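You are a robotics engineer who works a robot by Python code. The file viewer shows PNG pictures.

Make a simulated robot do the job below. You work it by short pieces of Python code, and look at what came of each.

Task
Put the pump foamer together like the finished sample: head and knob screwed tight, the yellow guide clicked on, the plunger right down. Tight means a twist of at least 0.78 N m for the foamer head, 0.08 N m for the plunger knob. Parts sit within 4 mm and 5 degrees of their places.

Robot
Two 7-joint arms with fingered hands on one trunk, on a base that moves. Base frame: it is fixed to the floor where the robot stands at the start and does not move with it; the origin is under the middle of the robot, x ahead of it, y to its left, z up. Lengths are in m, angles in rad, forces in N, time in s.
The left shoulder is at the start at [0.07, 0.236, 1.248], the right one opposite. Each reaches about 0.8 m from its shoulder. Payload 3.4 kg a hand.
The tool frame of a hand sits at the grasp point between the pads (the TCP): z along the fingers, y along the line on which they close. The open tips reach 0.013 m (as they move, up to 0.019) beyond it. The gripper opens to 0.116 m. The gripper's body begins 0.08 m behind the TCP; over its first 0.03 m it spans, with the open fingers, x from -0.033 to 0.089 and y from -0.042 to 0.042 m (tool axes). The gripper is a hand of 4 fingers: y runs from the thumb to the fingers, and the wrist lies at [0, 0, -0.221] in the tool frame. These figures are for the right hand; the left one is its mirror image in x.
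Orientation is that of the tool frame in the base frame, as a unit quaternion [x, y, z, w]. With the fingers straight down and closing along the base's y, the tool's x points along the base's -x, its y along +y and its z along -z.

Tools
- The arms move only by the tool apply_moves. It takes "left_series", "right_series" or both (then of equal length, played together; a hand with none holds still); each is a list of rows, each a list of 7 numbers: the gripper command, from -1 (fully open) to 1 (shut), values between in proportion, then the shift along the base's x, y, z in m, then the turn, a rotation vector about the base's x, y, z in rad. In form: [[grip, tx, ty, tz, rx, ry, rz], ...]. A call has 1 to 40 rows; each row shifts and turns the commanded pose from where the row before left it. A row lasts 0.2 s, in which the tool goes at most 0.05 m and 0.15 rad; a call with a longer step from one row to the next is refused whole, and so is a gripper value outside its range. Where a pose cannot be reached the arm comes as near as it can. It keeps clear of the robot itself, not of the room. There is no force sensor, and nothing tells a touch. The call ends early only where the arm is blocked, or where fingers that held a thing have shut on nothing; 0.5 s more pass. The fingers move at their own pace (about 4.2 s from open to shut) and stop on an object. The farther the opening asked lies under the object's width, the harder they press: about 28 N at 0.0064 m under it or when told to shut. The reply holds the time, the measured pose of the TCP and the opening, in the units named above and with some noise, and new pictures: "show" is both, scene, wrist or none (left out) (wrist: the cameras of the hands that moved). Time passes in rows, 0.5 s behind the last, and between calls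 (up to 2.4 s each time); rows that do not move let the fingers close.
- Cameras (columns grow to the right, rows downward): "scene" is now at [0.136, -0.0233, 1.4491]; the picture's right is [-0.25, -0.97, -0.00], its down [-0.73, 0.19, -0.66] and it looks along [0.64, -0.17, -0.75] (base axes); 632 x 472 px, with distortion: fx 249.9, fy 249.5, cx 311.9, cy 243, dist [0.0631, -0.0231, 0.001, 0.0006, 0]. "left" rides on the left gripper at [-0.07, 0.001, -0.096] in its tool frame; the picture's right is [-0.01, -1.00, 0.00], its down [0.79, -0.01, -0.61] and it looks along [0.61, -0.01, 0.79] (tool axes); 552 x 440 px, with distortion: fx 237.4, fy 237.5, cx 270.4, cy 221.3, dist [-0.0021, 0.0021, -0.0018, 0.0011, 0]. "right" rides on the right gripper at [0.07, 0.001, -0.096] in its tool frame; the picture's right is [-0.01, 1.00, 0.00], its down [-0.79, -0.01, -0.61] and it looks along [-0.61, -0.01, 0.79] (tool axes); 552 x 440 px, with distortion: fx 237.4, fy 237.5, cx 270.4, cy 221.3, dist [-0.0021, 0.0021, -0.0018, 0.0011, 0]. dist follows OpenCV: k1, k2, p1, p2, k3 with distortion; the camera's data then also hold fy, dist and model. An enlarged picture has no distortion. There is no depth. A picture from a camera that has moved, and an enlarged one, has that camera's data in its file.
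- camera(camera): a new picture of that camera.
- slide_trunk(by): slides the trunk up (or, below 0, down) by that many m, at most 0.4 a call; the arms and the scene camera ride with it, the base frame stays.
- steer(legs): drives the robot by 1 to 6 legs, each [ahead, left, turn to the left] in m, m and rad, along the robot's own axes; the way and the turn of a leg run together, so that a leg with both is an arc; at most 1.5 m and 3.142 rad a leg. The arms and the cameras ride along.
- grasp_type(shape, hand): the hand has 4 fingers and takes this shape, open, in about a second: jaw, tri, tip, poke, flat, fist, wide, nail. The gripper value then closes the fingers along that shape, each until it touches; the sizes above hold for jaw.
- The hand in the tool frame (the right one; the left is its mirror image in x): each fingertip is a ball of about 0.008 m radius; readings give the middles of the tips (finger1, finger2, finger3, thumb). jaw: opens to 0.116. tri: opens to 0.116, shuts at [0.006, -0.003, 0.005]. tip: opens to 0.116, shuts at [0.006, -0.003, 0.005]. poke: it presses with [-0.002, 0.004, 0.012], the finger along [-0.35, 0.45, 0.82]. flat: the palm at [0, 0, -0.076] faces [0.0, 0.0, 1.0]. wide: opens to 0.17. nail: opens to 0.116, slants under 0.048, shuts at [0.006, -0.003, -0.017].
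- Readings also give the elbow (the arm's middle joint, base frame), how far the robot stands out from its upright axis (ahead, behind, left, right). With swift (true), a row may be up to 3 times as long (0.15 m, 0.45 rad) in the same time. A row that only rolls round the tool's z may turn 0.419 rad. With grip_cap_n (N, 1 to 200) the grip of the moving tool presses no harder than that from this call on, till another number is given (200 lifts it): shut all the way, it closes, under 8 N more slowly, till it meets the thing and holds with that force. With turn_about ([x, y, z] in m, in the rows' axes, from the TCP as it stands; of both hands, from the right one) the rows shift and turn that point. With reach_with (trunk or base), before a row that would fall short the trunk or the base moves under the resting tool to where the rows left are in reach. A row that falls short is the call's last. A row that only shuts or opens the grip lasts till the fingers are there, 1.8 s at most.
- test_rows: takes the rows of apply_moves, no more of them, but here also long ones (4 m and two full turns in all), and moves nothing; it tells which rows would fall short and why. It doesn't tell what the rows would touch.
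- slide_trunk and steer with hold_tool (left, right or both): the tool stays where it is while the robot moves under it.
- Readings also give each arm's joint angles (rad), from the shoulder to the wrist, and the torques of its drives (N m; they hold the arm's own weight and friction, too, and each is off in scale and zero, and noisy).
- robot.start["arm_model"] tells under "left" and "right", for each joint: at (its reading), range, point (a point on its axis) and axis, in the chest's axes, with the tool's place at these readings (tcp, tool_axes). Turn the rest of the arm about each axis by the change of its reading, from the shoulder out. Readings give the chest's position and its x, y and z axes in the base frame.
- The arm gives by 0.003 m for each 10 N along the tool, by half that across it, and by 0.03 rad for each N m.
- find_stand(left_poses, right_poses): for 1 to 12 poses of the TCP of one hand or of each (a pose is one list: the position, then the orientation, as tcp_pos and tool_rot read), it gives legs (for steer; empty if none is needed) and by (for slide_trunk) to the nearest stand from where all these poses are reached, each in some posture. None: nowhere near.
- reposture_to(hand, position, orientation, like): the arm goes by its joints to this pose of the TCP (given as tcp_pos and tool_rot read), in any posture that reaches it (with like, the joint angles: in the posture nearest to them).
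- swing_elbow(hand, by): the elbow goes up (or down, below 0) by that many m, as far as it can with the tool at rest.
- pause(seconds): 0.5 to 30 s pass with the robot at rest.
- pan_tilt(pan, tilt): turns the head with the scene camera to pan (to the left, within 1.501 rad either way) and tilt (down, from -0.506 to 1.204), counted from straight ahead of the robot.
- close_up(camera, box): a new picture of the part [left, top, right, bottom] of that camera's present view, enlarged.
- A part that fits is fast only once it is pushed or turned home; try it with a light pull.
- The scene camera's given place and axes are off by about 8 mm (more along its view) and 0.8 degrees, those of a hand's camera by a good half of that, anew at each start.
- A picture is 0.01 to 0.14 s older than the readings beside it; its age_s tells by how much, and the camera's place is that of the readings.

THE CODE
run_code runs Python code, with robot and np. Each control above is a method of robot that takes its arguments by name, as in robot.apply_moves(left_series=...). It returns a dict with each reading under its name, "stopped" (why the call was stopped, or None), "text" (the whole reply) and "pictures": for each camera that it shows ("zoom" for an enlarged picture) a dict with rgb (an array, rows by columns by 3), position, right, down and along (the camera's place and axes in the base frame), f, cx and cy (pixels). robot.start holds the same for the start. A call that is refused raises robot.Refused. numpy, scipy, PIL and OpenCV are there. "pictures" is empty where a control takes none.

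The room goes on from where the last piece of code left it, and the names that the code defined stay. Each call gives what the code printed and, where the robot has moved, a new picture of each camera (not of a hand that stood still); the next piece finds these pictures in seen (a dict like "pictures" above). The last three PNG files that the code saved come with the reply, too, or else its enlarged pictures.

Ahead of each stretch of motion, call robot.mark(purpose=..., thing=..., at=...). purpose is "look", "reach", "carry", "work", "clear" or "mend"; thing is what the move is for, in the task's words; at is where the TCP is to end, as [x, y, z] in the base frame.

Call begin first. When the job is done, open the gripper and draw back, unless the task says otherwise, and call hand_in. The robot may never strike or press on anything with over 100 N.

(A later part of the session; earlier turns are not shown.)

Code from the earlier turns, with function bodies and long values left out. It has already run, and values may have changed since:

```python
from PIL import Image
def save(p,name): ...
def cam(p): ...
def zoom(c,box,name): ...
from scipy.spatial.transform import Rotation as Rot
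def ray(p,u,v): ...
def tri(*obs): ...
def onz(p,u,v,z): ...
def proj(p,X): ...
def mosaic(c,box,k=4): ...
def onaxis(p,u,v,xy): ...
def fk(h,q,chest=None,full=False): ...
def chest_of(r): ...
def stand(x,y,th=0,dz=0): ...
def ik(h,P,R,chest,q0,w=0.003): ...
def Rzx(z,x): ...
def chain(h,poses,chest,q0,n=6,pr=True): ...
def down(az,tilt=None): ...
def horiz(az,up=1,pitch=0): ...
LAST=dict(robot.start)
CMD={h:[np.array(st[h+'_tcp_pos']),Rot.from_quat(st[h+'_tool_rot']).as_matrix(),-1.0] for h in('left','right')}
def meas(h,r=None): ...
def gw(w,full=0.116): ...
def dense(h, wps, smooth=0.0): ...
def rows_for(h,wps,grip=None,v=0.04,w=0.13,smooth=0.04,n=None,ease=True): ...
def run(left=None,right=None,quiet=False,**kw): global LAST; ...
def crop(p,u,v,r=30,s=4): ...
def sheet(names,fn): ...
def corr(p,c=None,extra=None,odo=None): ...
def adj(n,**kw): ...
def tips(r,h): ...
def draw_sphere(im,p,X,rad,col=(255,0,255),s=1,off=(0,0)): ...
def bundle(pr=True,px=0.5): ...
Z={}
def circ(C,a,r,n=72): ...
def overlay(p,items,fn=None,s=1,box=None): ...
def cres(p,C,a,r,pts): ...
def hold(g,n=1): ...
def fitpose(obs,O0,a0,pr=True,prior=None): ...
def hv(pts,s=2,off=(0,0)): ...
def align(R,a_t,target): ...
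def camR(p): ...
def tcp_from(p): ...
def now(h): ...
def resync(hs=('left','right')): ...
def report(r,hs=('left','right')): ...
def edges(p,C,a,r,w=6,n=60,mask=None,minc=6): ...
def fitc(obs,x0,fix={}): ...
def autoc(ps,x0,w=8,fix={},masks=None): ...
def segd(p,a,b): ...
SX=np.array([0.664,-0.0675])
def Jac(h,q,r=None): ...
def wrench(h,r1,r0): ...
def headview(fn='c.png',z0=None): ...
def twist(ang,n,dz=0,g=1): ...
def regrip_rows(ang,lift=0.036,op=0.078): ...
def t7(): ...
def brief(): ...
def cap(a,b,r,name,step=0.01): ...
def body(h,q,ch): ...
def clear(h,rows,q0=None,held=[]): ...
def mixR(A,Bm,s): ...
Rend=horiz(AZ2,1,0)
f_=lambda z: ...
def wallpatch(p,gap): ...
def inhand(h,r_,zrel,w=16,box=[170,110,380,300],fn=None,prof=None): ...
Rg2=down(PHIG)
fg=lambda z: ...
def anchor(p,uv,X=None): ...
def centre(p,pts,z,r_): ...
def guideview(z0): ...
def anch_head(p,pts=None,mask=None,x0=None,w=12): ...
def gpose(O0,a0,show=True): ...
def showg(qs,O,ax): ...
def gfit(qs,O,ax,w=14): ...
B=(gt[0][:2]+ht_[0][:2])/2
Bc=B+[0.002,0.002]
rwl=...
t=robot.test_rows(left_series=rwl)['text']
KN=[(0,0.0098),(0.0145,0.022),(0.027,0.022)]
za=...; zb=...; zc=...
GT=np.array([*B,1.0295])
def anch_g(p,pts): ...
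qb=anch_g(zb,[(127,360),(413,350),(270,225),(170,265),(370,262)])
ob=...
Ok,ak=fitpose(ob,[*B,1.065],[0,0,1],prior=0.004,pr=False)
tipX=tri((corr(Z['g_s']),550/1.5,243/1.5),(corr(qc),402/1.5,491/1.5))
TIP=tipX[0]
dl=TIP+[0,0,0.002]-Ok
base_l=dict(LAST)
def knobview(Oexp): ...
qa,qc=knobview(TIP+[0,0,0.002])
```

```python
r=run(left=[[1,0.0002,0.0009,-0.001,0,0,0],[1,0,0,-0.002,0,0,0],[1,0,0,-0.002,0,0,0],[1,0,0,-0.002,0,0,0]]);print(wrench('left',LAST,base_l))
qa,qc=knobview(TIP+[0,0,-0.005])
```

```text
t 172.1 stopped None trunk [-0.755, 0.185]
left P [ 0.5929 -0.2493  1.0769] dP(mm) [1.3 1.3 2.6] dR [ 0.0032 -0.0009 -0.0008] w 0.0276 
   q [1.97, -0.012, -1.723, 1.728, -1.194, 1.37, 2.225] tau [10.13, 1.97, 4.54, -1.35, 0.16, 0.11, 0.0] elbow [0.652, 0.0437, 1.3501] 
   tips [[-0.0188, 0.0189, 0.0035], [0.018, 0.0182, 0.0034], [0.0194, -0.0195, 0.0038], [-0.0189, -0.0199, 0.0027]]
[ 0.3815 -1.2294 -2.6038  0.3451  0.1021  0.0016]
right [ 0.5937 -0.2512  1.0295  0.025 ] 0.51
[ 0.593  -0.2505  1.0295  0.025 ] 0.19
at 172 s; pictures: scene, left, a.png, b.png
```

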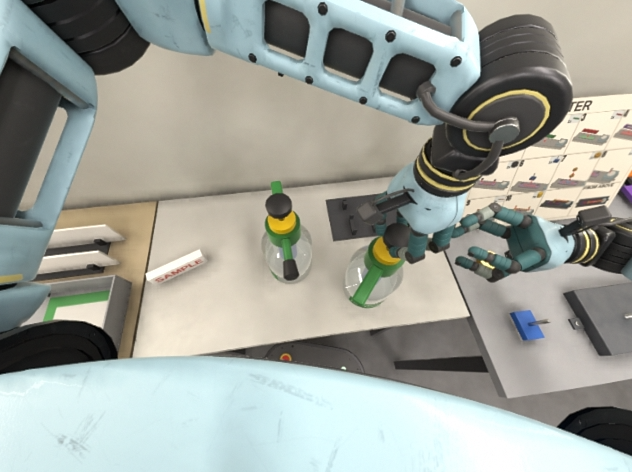

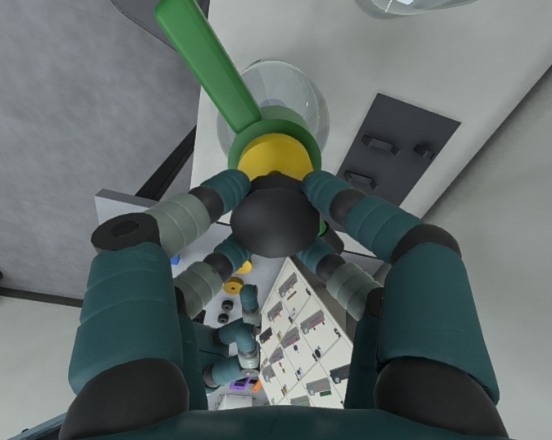

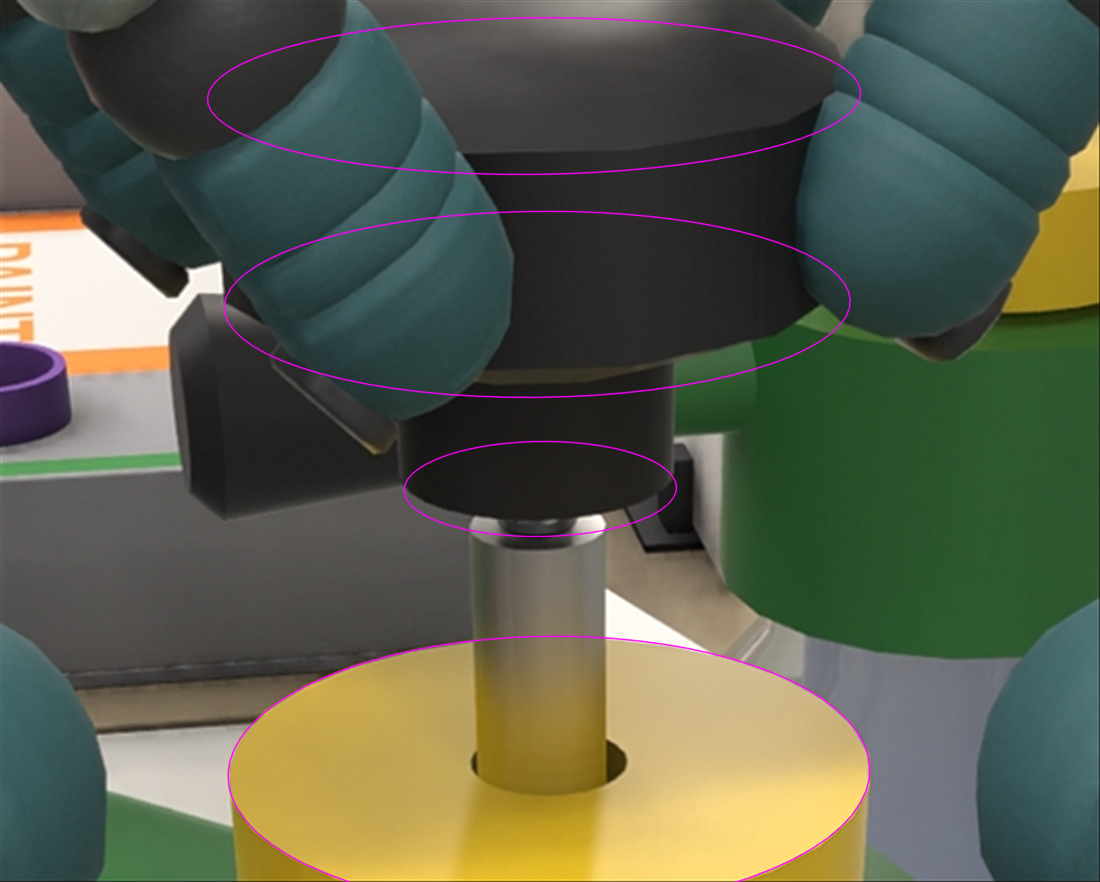

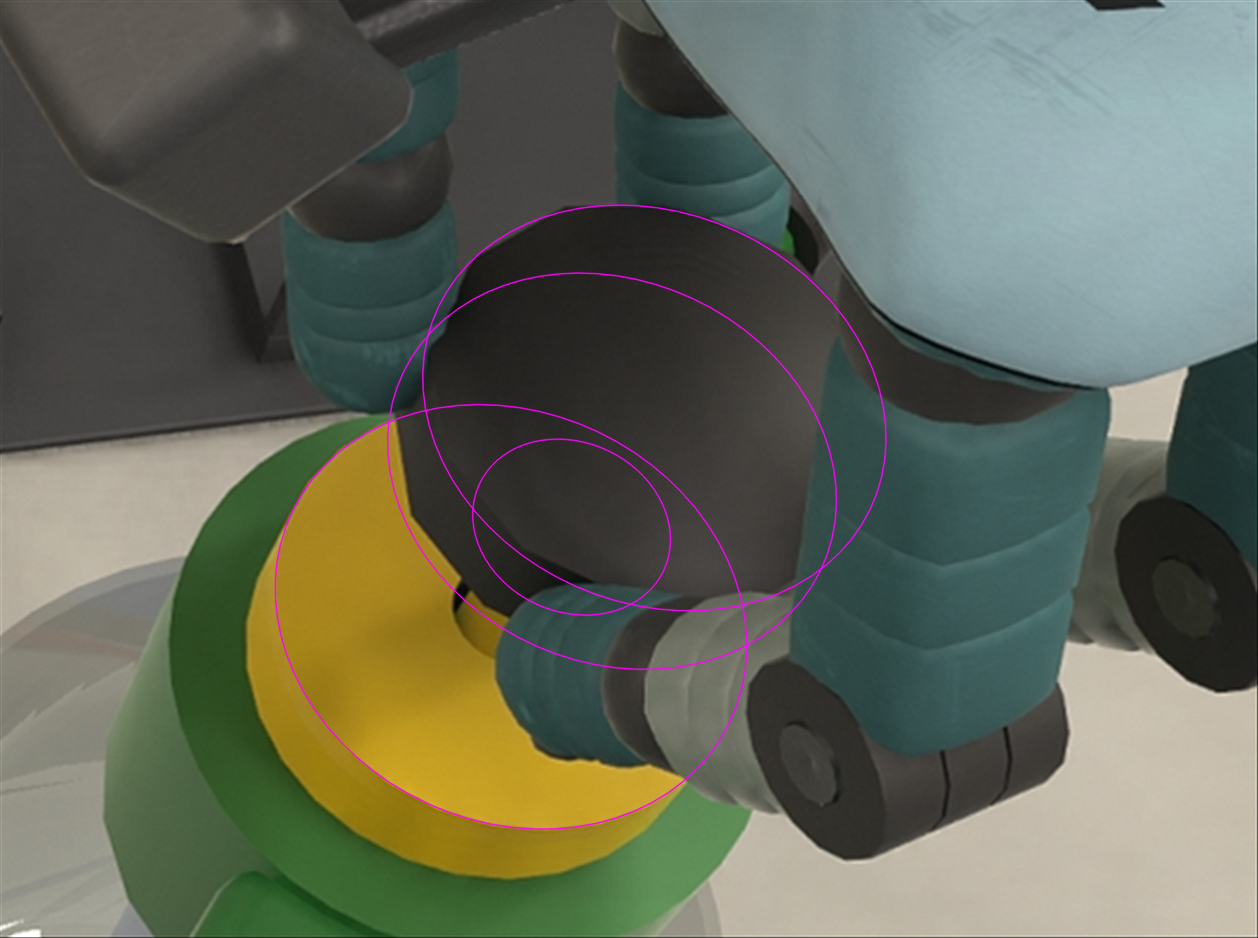

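```python
robot.mark(purpose='work',thing='plunger knob',at=[float(B[0]),float(B[1]),1.073])
KV=[mosaic('right',[245,125,291,162],12)]
r=run(left=twist(-np.pi,9,-0.0017),quiet=True);brief()
KV.append(mosaic('right',[245,125,291,162],12))
Image.fromarray(np.hstack([k['rgb'][:435,:545] for k in KV[-3:]])).save('a.png')
```

```text
j7 -0.853 tau7 0.03 z 1.0754 dyaw 0.0072 w 0.0276 L [-4.65 -0.31 -3.23 -0.4  -0.96  0.03] R [-12.32  -0.64   7.06  -1.49   0.1   -2.42]
at 175 s; pictures: scene, left, a.png
```

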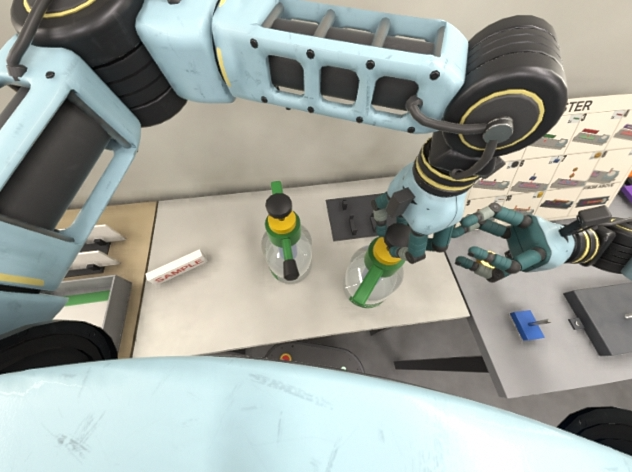

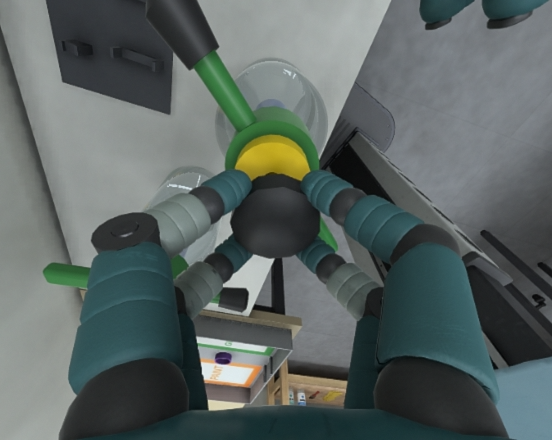

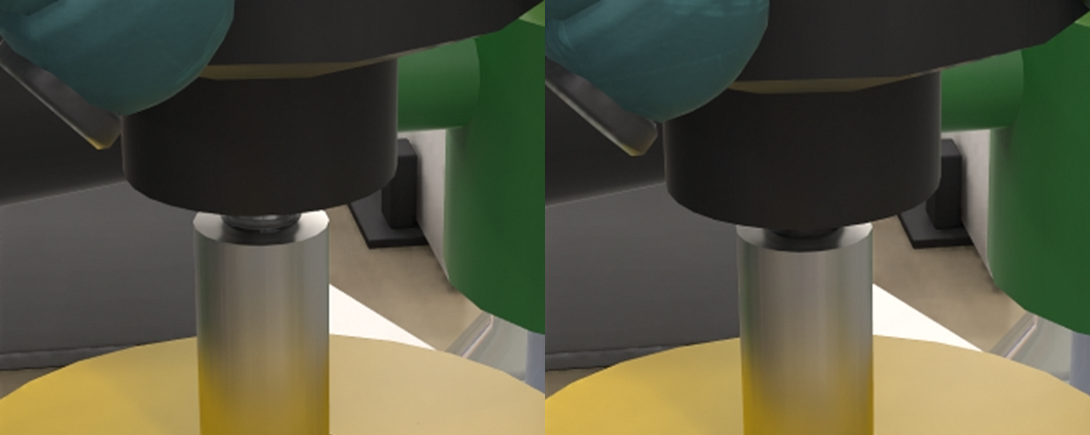

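```python
def kv():
    KV.append(mosaic('right',[245,125,291,162],12))
    Image.fromarray(np.hstack([k['rgb'][:435,:545] for k in KV[-3:]])).save('a.png')
def back(ang):
    g=gw(0.048);return hold(g)+twist(ang,int(np.ceil(ang/0.41)),0,g)+hold(g)+hold(1)
r=run(left=twist(-2.04,6,-0.0003),quiet=True);brief();kv()
r=run(left=back(5.7)+twist(-5.7,15,-0.0011),quiet=True);brief();kv();report(LAST,['left'])
```

```text
j7 -2.889 tau7 0.01 z 1.0748 dyaw 0.0058 w 0.0277 L [-5.32 -0.52 -3.12  0.07 -0.92  0.  ] R [-12.55  -0.66   7.12  -1.49   0.1   -2.47]
j7 -2.882 tau7 0.02 z 1.0719 dyaw 0.005 w 0.0265 L [-6.28 -3.75 -0.21  0.89 -1.23  0.02] R [-10.15  -0.9    5.79  -1.19   0.09  -1.92]
t 185.7 stopped None trunk [-0.755, 0.185]
left P [ 0.5929 -0.2505  1.0719] dP(mm) [1.3 0.2 0.7] dR [-0.0002 -0.0007  0.005 ] w 0.0265 
   q [1.646, 0.002, -1.492, 1.737, -1.487, 1.635, -2.882] tau [10.62, -0.6, 5.37, 0.02, 0.29, 0.05, 0.02] elbow [0.6725, 0.0427, 1.2705] 
   tips [[-0.0189, 0.0188, 0.0039], [0.0191, 0.0187, 0.0042], [0.0183, -0.0182, 0.004], [-0.019, -0.0175, 0.0032]]
at 186 s; pictures: scene, left, a.png
```

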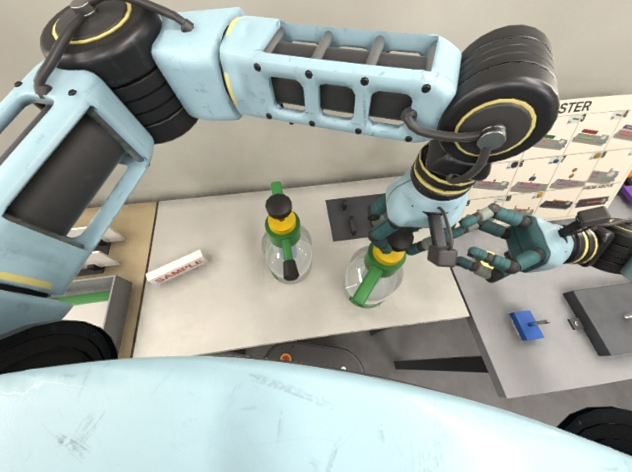

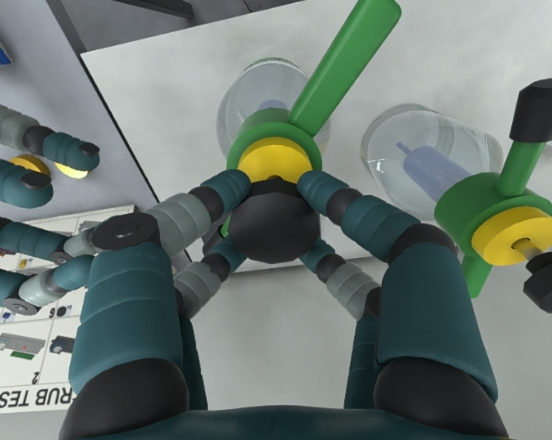

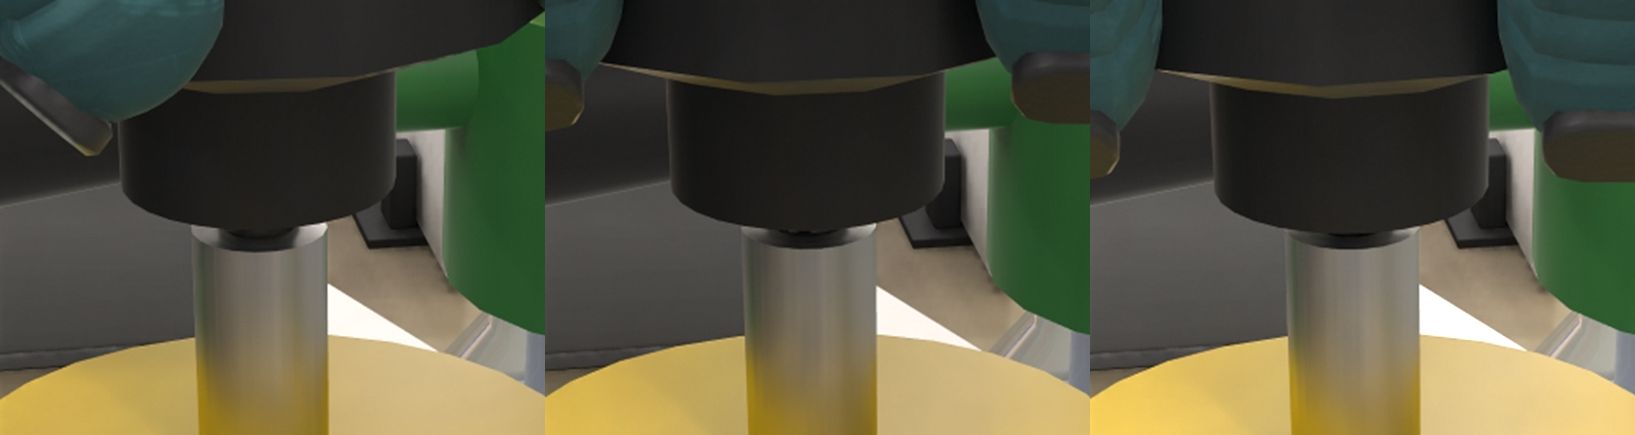

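```python
q=corr(Z['g_r'])
sg_=fitc([(Z['g_r'],[(395,282),(590,284),(490,308),(430,302),(555,302),(440,262),(545,263)])],[*SX,1.03,0.025],fix={1:SX[1]});print(sg_)
sk_=fitc([(Z['g_r'],[(460,199),(537,199),(497,209),(475,207),(520,207)])],[*SX,1.049,0.01],fix={1:SX[1],3:0.01});print(sk_,'sample stem over guide',sk_[0][2]-sg_[0][2])
zc=mosaic('right',[222,115,314,188],6);uc=proj(corr(zc),GT)[0]
g_=autoc([zc],[*GT,0.025],14,fix={1:B[1],3:0.025},masks=[lambda u,v:v>uc[1]-30])
k_=fitc([(KV[-1],[(125,188),(398,186),(262,234),(170,221),(350,221)])],[*B,1.05,0.01],fix={1:B[1],3:0.01});print(g_,k_,'ours',k_[0][2]-g_[0][2])
g2=autoc([zc],g_[0],5,fix={3:0.025},masks=[lambda u,v:v>uc[1]-30]);print(g2,now('right')[0])
resync(['right'])
Ppin=np.array([g_[0][0],B[1]-0.0005,g_[0][2]+0.032])-Rend[:,2]*0.005
Lup=rows_for('left',[(CMD['left'][0]+[0,0,0.075],None)],v=0.012)
Rin=rows_for('right',[(Ppin,Rend)],v=0.02)
print(robot.test_rows(left_series=Lup+hold(1,len(Rin))+twist(5.7,14,0,0),right_series=hold(Rin[0][0],len(Lup))+Rin+hold(1,14))['text'])
```

```text
(array([ 0.6629, -0.0675,  1.0296,  0.0251]), 0.36)
(array([ 0.6632, -0.0675,  1.0487,  0.01  ]), 0.12) sample stem over guide 0.01910826578623026
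(array([ 0.5937, -0.2505,  1.0291,  0.025 ]), 0.14) (array([ 0.5934, -0.2505,  1.0505,  0.01  ]), 0.54) ours 0.02140973647532629
(array([ 0.5937, -0.2507,  1.0292,  0.025 ]), 0.18) [ 0.5859 -0.3602  1.0564]
every row is in reach
left fingertips at the last pose, as now bent (base frame): [[0.565, -0.254, 1.143], [0.594, -0.279, 1.143], [0.619, -0.25, 1.143], [0.589, -0.226, 1.144]]
right fingertips at the last pose, as now bent (base frame): [[0.617, -0.255, 1.081], [0.617, -0.255, 1.043], [0.568, -0.25, 1.043], [0.568, -0.25, 1.081]]
at 186 s; pictures: scene, 671_zoom.png
```

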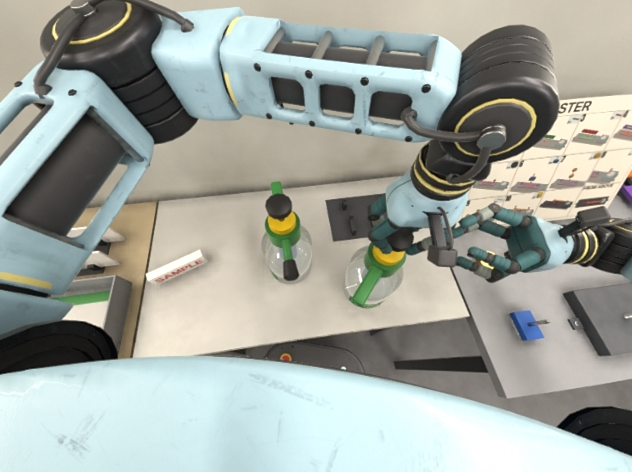

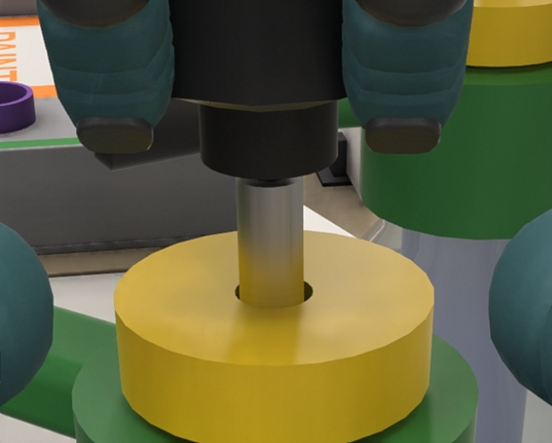

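```python
robot.mark(purpose='work',thing='plunger knob',at=[float(B[0]),float(B[1]),1.147])
r=run(left=Lup);print(wrench('left',LAST,base_l))
zc=mosaic('right',[200,0,338,200],4)
overlay(zc,[(GT,(0,0,1),[(0,0.025),(0.0964,0.01),(0.05,0.0047)])],'a.png');
```

```text
t 188.1 stopped None trunk [-0.755, 0.185]
left P [ 0.5917 -0.2504  1.146 ] dP(mm) [ 0.1  0.2 -0.2] dR [-0.0002 -0.0014  0.0059] w 0.0265 
   q [1.758, -0.021, -1.356, 1.662, -1.365, 1.759, -2.899] tau [11.82, 0.39, 6.18, -0.83, 0.19, 0.05, 0.0] elbow [0.668, 0.0376, 1.3028] 
   tips [[-0.0189, 0.0188, 0.0039], [0.0191, 0.0187, 0.0042], [0.0183, -0.0182, 0.004], [-0.019, -0.0175, 0.0032]]
[-3.7854 -4.1429  2.9454  0.9427 -0.7697  0.0036]
at 188 s; pictures: scene, left, a.png
```

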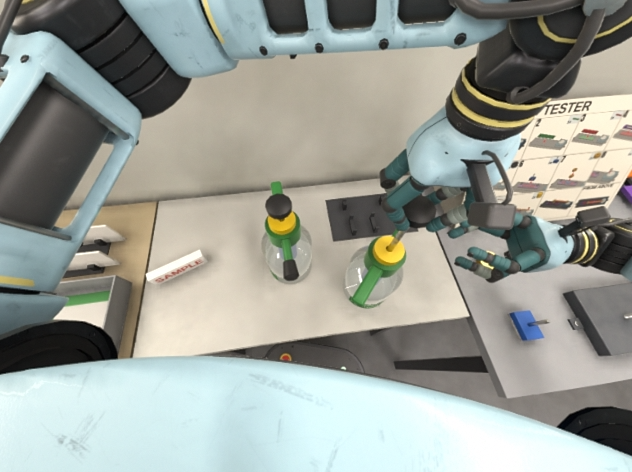

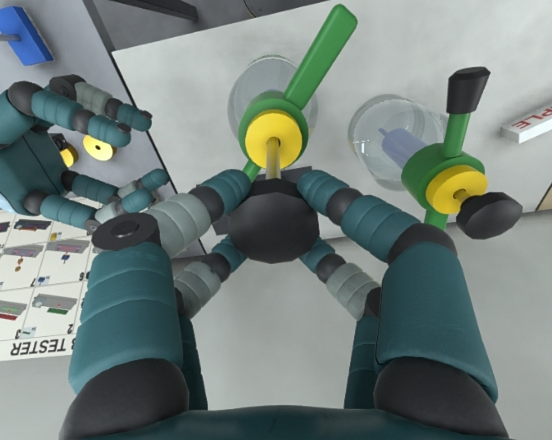

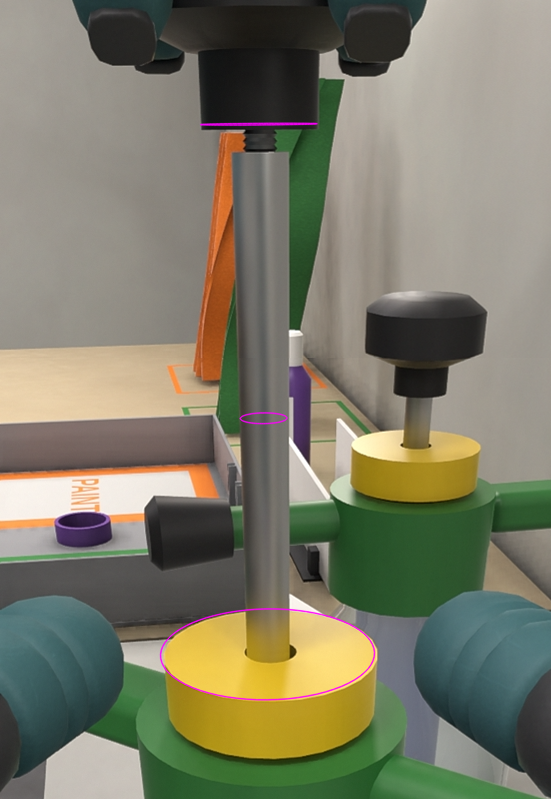

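```python
robot.mark(purpose='reach',thing='plunger',at=list(map(float,Ppin)))
r=run(right=Rin)
zc=mosaic('right',[200,100,338,300],4);P,R=now('right');uc=proj(corr(zc),GT)[0]
g_=autoc([zc],[*GT,0.025],20,fix={3:0.025},masks=[lambda u,v:abs(u-uc[0])<110]);print(g_)
print('guide centre in tool',R.T@(g_[0][:3]-P))
overlay(zc,[(g_[0][:3],(0,0,1),[(0,0.025),(0.013,0.0047),(0.051,0.0047)])],'a.png');
za=mosaic('scene',[345,190,450,290],6);im=overlay(za,[(GT,(0,0,1),[(0,0.025),(0.013,0.0047),(0.051,0.0047)])])
for X in P+np.array(LAST['right_fingertips'])@R.T: draw_sphere(im,corr(za),X,0.008,(255,0,0))
Image.fromarray(im).save('b.png')
```

```text
t 190.5 stopped None trunk [-0.755, 0.185]
right P [ 0.5909 -0.257   1.061 ] dP(mm) [-2.4 -1.  -0. ] dR [ 0.0044 -0.0036 -0.0029] w 0.0343 
   q [1.007, 1.36, -1.602, 2.072, -0.066, 0.958, 2.581] tau [7.53, 2.93, 3.07, 1.33, 0.78, 0.45, -0.02] elbow [0.3355, -0.6031, 1.204] 
   tips [[0.0195, 0.0251, 0.0039], [-0.019, 0.0251, 0.003], [-0.0189, -0.0258, 0.0044], [0.0193, -0.0243, 0.0056]]
(array([ 0.5915, -0.2518,  1.0287,  0.025 ]), 0.21)
guide centre in tool [-0.0324  0.0001  0.0051]
at 191 s; pictures: scene, right, a.png, b.png
```

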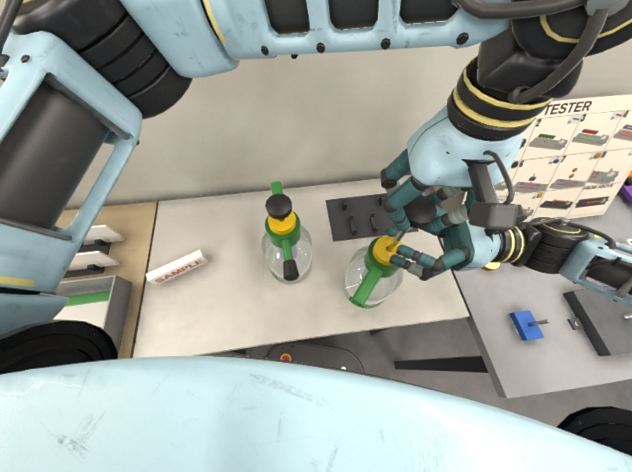

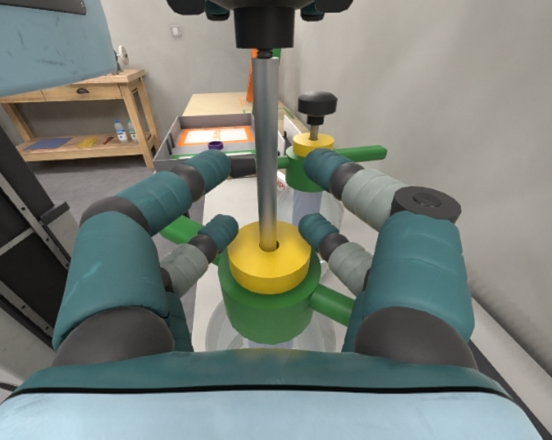

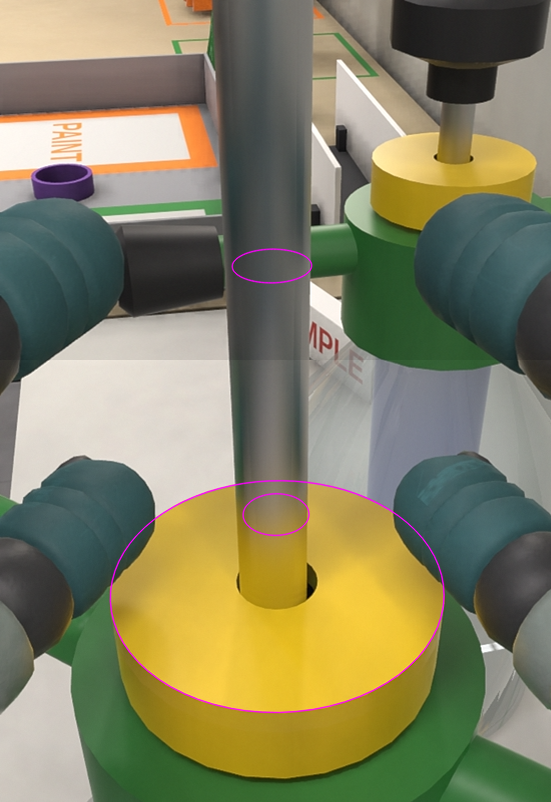

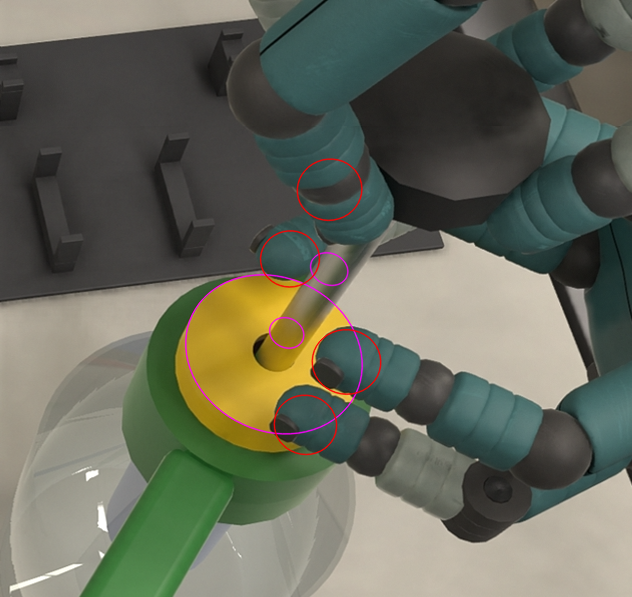

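```python
KV2=[]
def kv():
    KV2.append(mosaic('right',[222,10,314,83],6))
    Image.fromarray(np.hstack([k['rgb'][:435,:545] for k in KV2[-3:]])).save('a.png')
def brief():
    P,R=now('left');print('j7',LAST['left_joint angles'][6],'tau7',t7(),'z',P[2].round(4),'dyaw',Rot.from_matrix(R@CMD['left'][1].T).as_rotvec()[2].round(4),'w',LAST['left_width'],LAST['right_width'],'L',wrench('left',LAST,base_l).round(2),'\n  Rtips',LAST['right_fingertips'])
r=run(right=hold(1,2));kv()
robot.mark(purpose='work',thing='plunger knob',at=[float(B[0]),float(B[1]),1.145])
bk=back(5.7);bk[3]=list(bk[3]);bk[3][3]=0.0015
r=run(left=bk+twist(-2.85,8,-0.0006),quiet=True);brief();kv()
```

```text
t 193.0 stopped None trunk [-0.755, 0.185]
right P [ 0.5909 -0.2566  1.061 ] dP(mm) [-2.4 -0.6 -0. ] dR [ 0.0041 -0.0046 -0.0033] w 0.0079 
   q [1.007, 1.36, -1.602, 2.073, -0.066, 0.956, 2.58] tau [7.16, 3.96, 3.07, 0.81, 0.88, 0.42, 0.0] elbow [0.3355, -0.6031, 1.204] 
   tips [[0.019, 0.0093, 0.0042], [-0.0192, 0.01, 0.0033], [-0.0187, -0.0102, 0.0029], [0.019, -0.0088, 0.0029]]
j7 -0.12 tau7 0.02 z 1.1481 dyaw 0.0027 w 0.0239 0.008 L [-0.97  2.09  2.47 -0.41  0.01  0.02] 
  Rtips [[0.0188, 0.0083, 0.0043], [-0.0192, 0.01, 0.0033], [-0.0192, -0.0093, 0.0034], [0.0187, -0.0102, 0.0046]]
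at 201 s; pictures: scene, right, left, a.png
```

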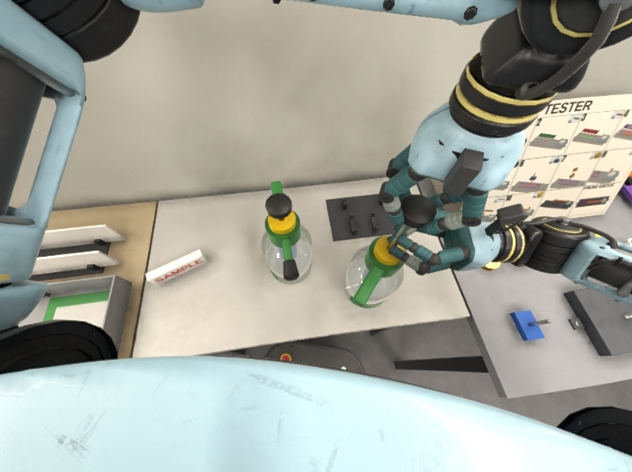

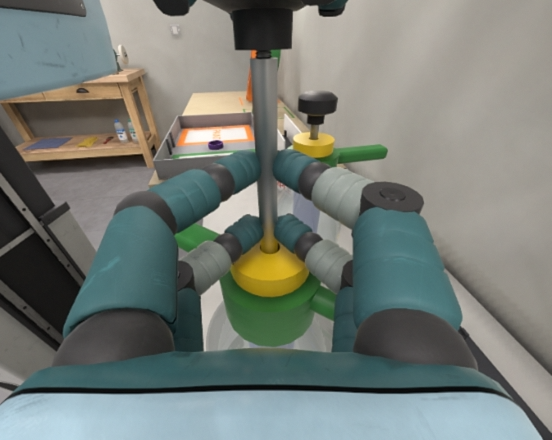

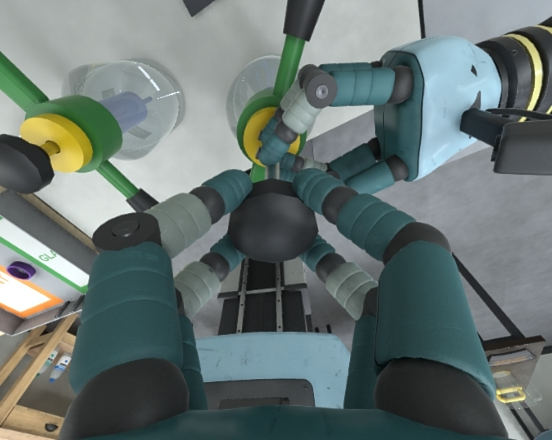

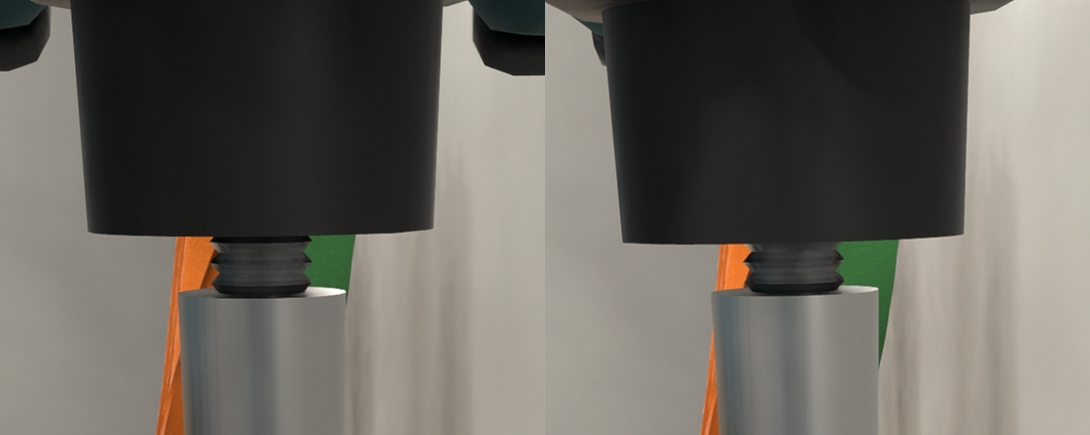

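```python
def kin(fn='b.png'):
    zb=mosaic('left',[205,160,343,270],4);P,R=now('left');overlay(zb,[(P+R@[0,0,-0.003],-R[:,2],[(0,0.022),(-0.0135,0.022)])],fn,1.5);print(LAST['left_fingertips'])
kin();report(LAST)
```

```text
[[-0.0191, 0.0182, 0.0036], [0.0192, 0.02, 0.0042], [0.0183, -0.0182, 0.004], [-0.0199, -0.0161, 0.0031]]
t 200.8 stopped None trunk [-0.755, 0.185]
left P [ 0.5921 -0.2503  1.1481] dP(mm) [0.5 0.3 1. ] dR [ 0.0041 -0.0001  0.0027] w 0.0239 
   q [1.995, 0.002, -1.546, 1.651, -1.147, 1.562, -0.12] tau [11.18, 2.88, 6.4, -1.44, 0.34, 0.04, 0.02] elbow [0.6482, 0.0498, 1.3648] 
   tips [[-0.0191, 0.0182, 0.0036], [0.0192, 0.02, 0.0042], [0.0183, -0.0182, 0.004], [-0.0199, -0.0161, 0.0031]]
right P [ 0.5907 -0.257   1.061 ] dP(mm) [-2.6 -1.  -0. ] dR [-0.0006 -0.0014 -0.0048] w 0.008 
   q [1.011, 1.365, -1.602, 2.079, -0.07, 0.953, 2.592] tau [6.41, 3.53, 2.67, 0.5, 0.69, 0.03, 0.1] elbow [0.3305, -0.6066, 1.2012] 
   tips [[0.0188, 0.0083, 0.0043], [-0.0192, 0.01, 0.0033], [-0.0192, -0.0093, 0.0034], [0.0187, -0.0102, 0.0046]]
at 201 s; pictures: b.png
```

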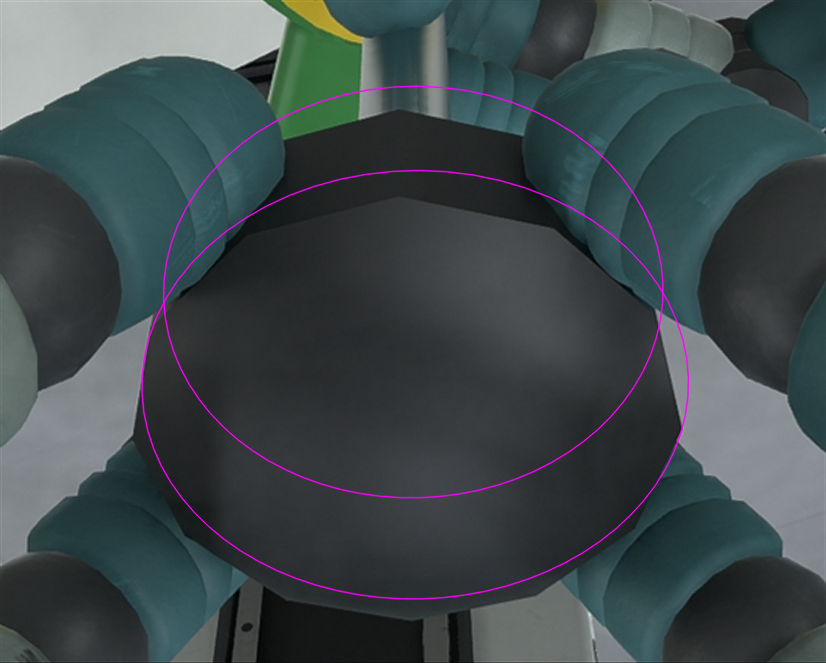

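```python
r=run(left=twist(-2.76,8,-0.0004)+back(5.7)[:-1],quiet=True);brief();kv();kin()
```

```text
j7 2.576 tau7 0.06 z 1.146 dyaw 0.0069 w 0.0483 0.008 L [ 8.41  0.47  0.62 -0.21  1.81  0.06] 
  Rtips [[0.0195, 0.0097, 0.0041], [-0.0192, 0.01, 0.0033], [-0.019, -0.0101, 0.0042], [0.0184, -0.0087, 0.004]]
[[-0.0182, 0.0313, 0.0049], [0.019, 0.0314, 0.0036], [0.0193, -0.0319, 0.0053], [-0.0194, -0.0322, 0.0038]]
at 207 s; pictures: scene, right, left, a.png, b.png
```

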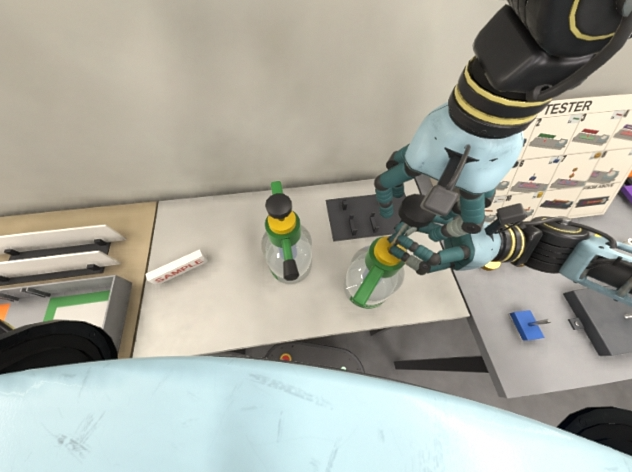

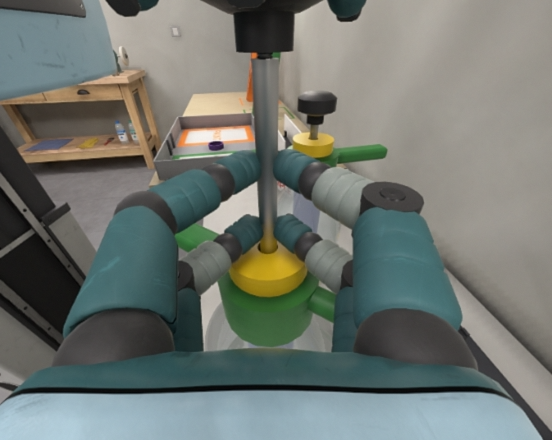

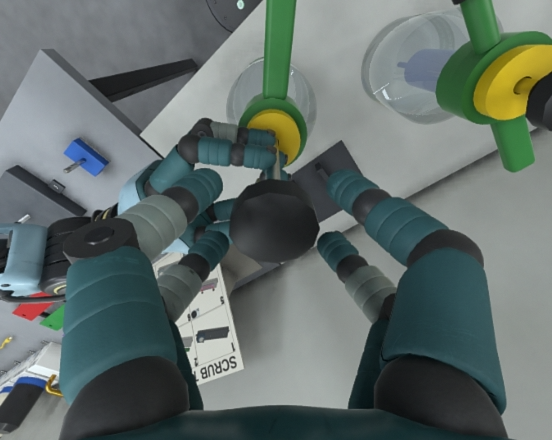

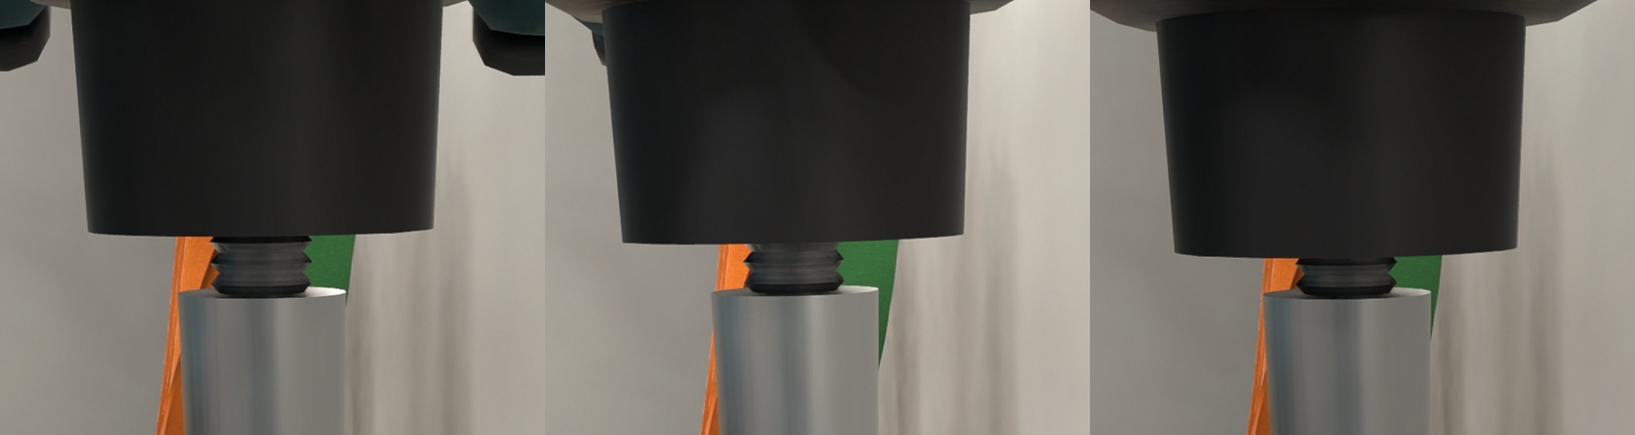

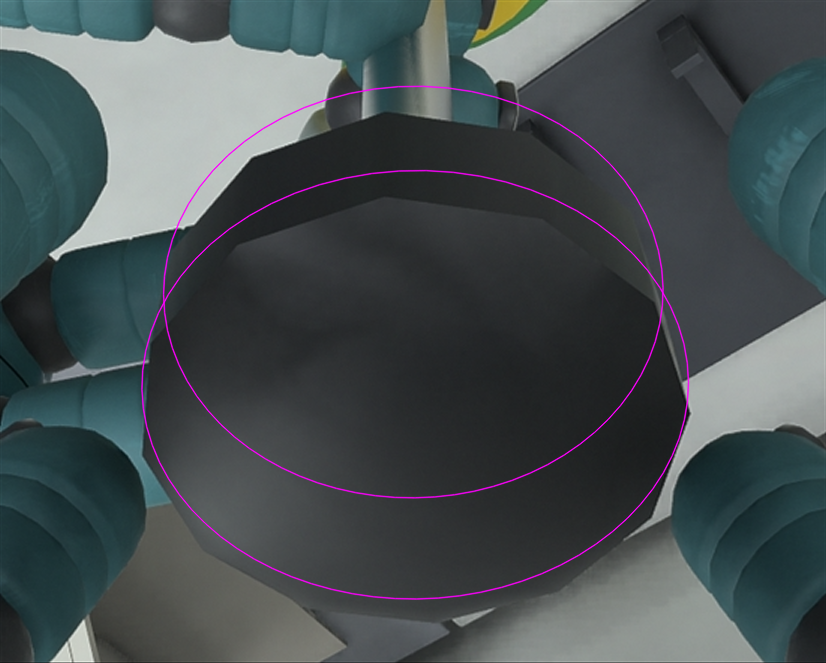

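```python
zb=mosaic('left',[205,160,343,270],4);P,R=now('left')
kf=fitc([(zb,hv([(385,197),(543,219),(655,300),(690,413),(651,517),(440,621),(204,551),(142,452),(151,342),(238,244)],1.5))],[*(P+R@[0,0,-0.003]),0.022],fix={3:0.022});dl=kf[0][:3]-(P+R@[0,0,-0.002]);print(kf,dl)
assert np.linalg.norm(dl)<0.005
g=gw(0.048)
r=run(left=[[g,*map(float,dl),0,0,0]]+hold(g)+hold(1)+twist(-5.7,15,-0.0009),quiet=True);brief();kv();kin()
```

```text
(array([ 0.5936, -0.2514,  1.1513,  0.022 ]), 0.17) [ 0.0006 -0.0005  0.0032]
j7 -2.813 tau7 0.01 z 1.1482 dyaw 0.005 w 0.0257 0.0079 L [-2.39 -3.85  3.36  1.06 -0.67  0.01] 
  Rtips [[0.0195, 0.0097, 0.0041], [-0.0192, 0.01, 0.0033], [-0.019, -0.0101, 0.0042], [0.019, -0.0094, 0.0034]]
[[-0.0191, 0.0196, 0.0035], [0.019, 0.0182, 0.0042], [0.0194, -0.0191, 0.0036], [-0.0193, -0.0161, 0.003]]
at 212 s; pictures: scene, right, left, a.png, b.png
```

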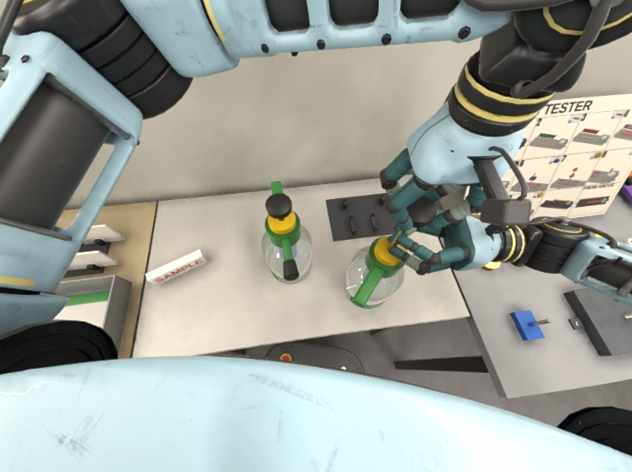

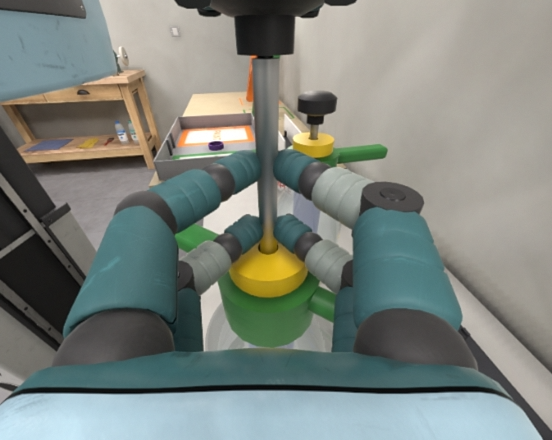

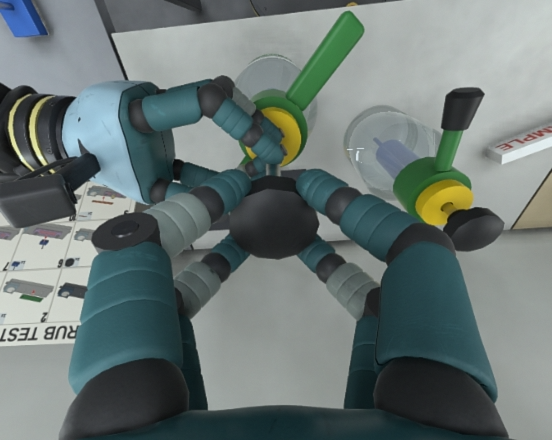

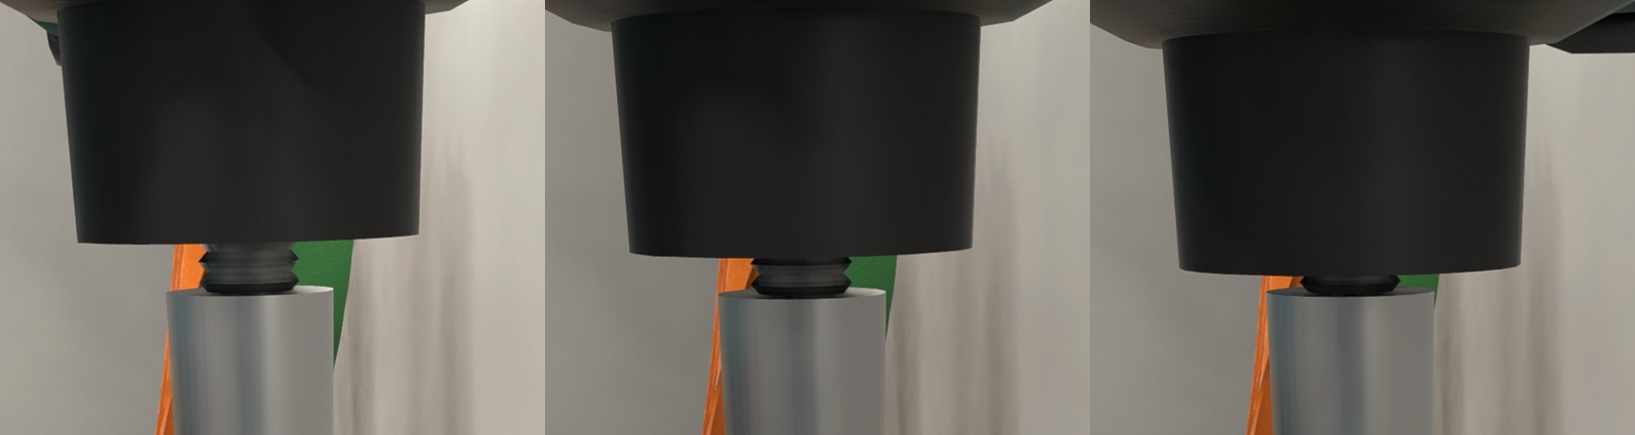

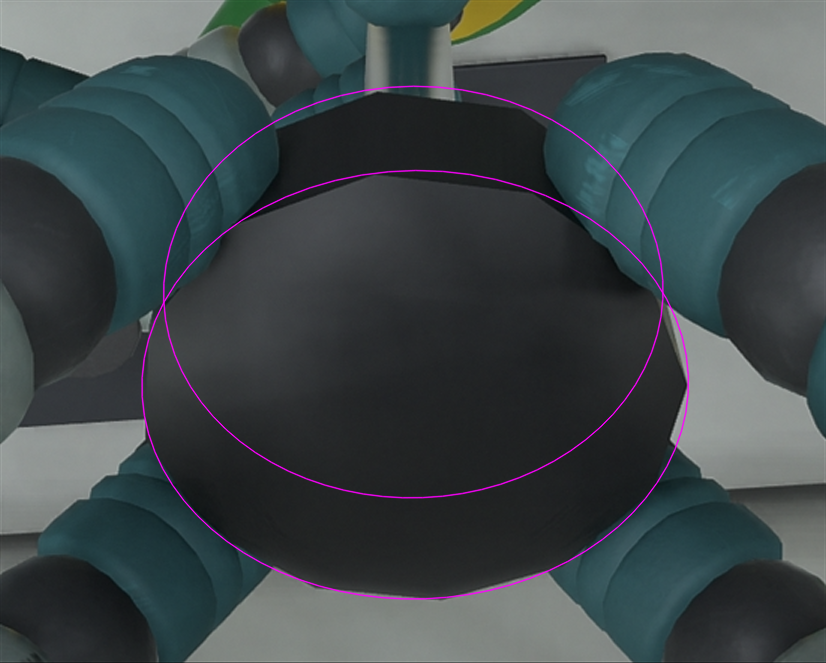

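```python
r=run(left=back(5.6)+twist(-3.0,8,-0.0005),quiet=True);brief();kv()
while t7()>-0.07 and LAST['left_joint angles'][6]>-2.75 and not r['stopped']:
    a=min(0.68,LAST['left_joint angles'][6]+2.9)
    r=run(left=twist(-a,2,-a*0.00016),quiet=True);brief()
kv();kin()
```

```text
j7 -0.269 tau7 -0.01 z 1.146 dyaw 0.0016 w 0.0269 0.0081 L [ 0.46 -3.08 -0.08  0.71 -0.16 -0.01] 
  Rtips [[0.019, 0.0094, 0.0036], [-0.0189, 0.0094, 0.0034], [-0.019, -0.0101, 0.0042], [0.0188, -0.0098, 0.0037]]
j7 -0.932 tau7 0.01 z 1.1465 dyaw 0.0041 w 0.0269 0.0081 L [ 0.35 -4.68 -0.15  0.86 -0.    0.01] 
  Rtips [[0.019, 0.0094, 0.0036], [-0.0189, 0.0094, 0.0034], [-0.019, -0.0101, 0.0042], [0.0196, -0.0083, 0.0042]]
j7 -1.592 tau7 -0.03 z 1.1473 dyaw 0.0072 w 0.0269 0.0081 L [-1.85  3.02  1.05 -0.69 -0.4  -0.03] 
  Rtips [[0.019, 0.0094, 0.0036], [-0.0189, 0.0094, 0.0034], [-0.019, -0.0101, 0.0042], [0.0193, -0.0098, 0.0036]]
j7 -2.26 tau7 0.0 z 1.1465 dyaw 0.0066 w 0.0269 0.0081 L [-3.18 -2.43  1.79  0.65 -0.71 -0.  ] 
  Rtips [[0.019, 0.0094, 0.0036], [-0.0189, 0.0094, 0.0034], [-0.019, -0.0101, 0.0042], [0.0195, -0.0093, 0.0041]]
j7 -2.896 tau7 -0.02 z 1.146 dyaw 0.0035 w 0.0269 0.0081 L [-3.08 -3.93  0.77  0.99 -0.73 -0.02] 
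  Rtips [[0.019, 0.0094, 0.0036], [-0.0189, 0.0094, 0.0034], [-0.019, -0.0101, 0.0042], [0.0195, -0.0093, 0.0041]]
[[-0.0191, 0.0196, 0.0035], [0.0185, 0.0188, 0.0045], [0.019, -0.018, 0.0039], [-0.019, -0.0181, 0.0028]]
at 225 s; pictures: scene, left, a.png, b.png
```

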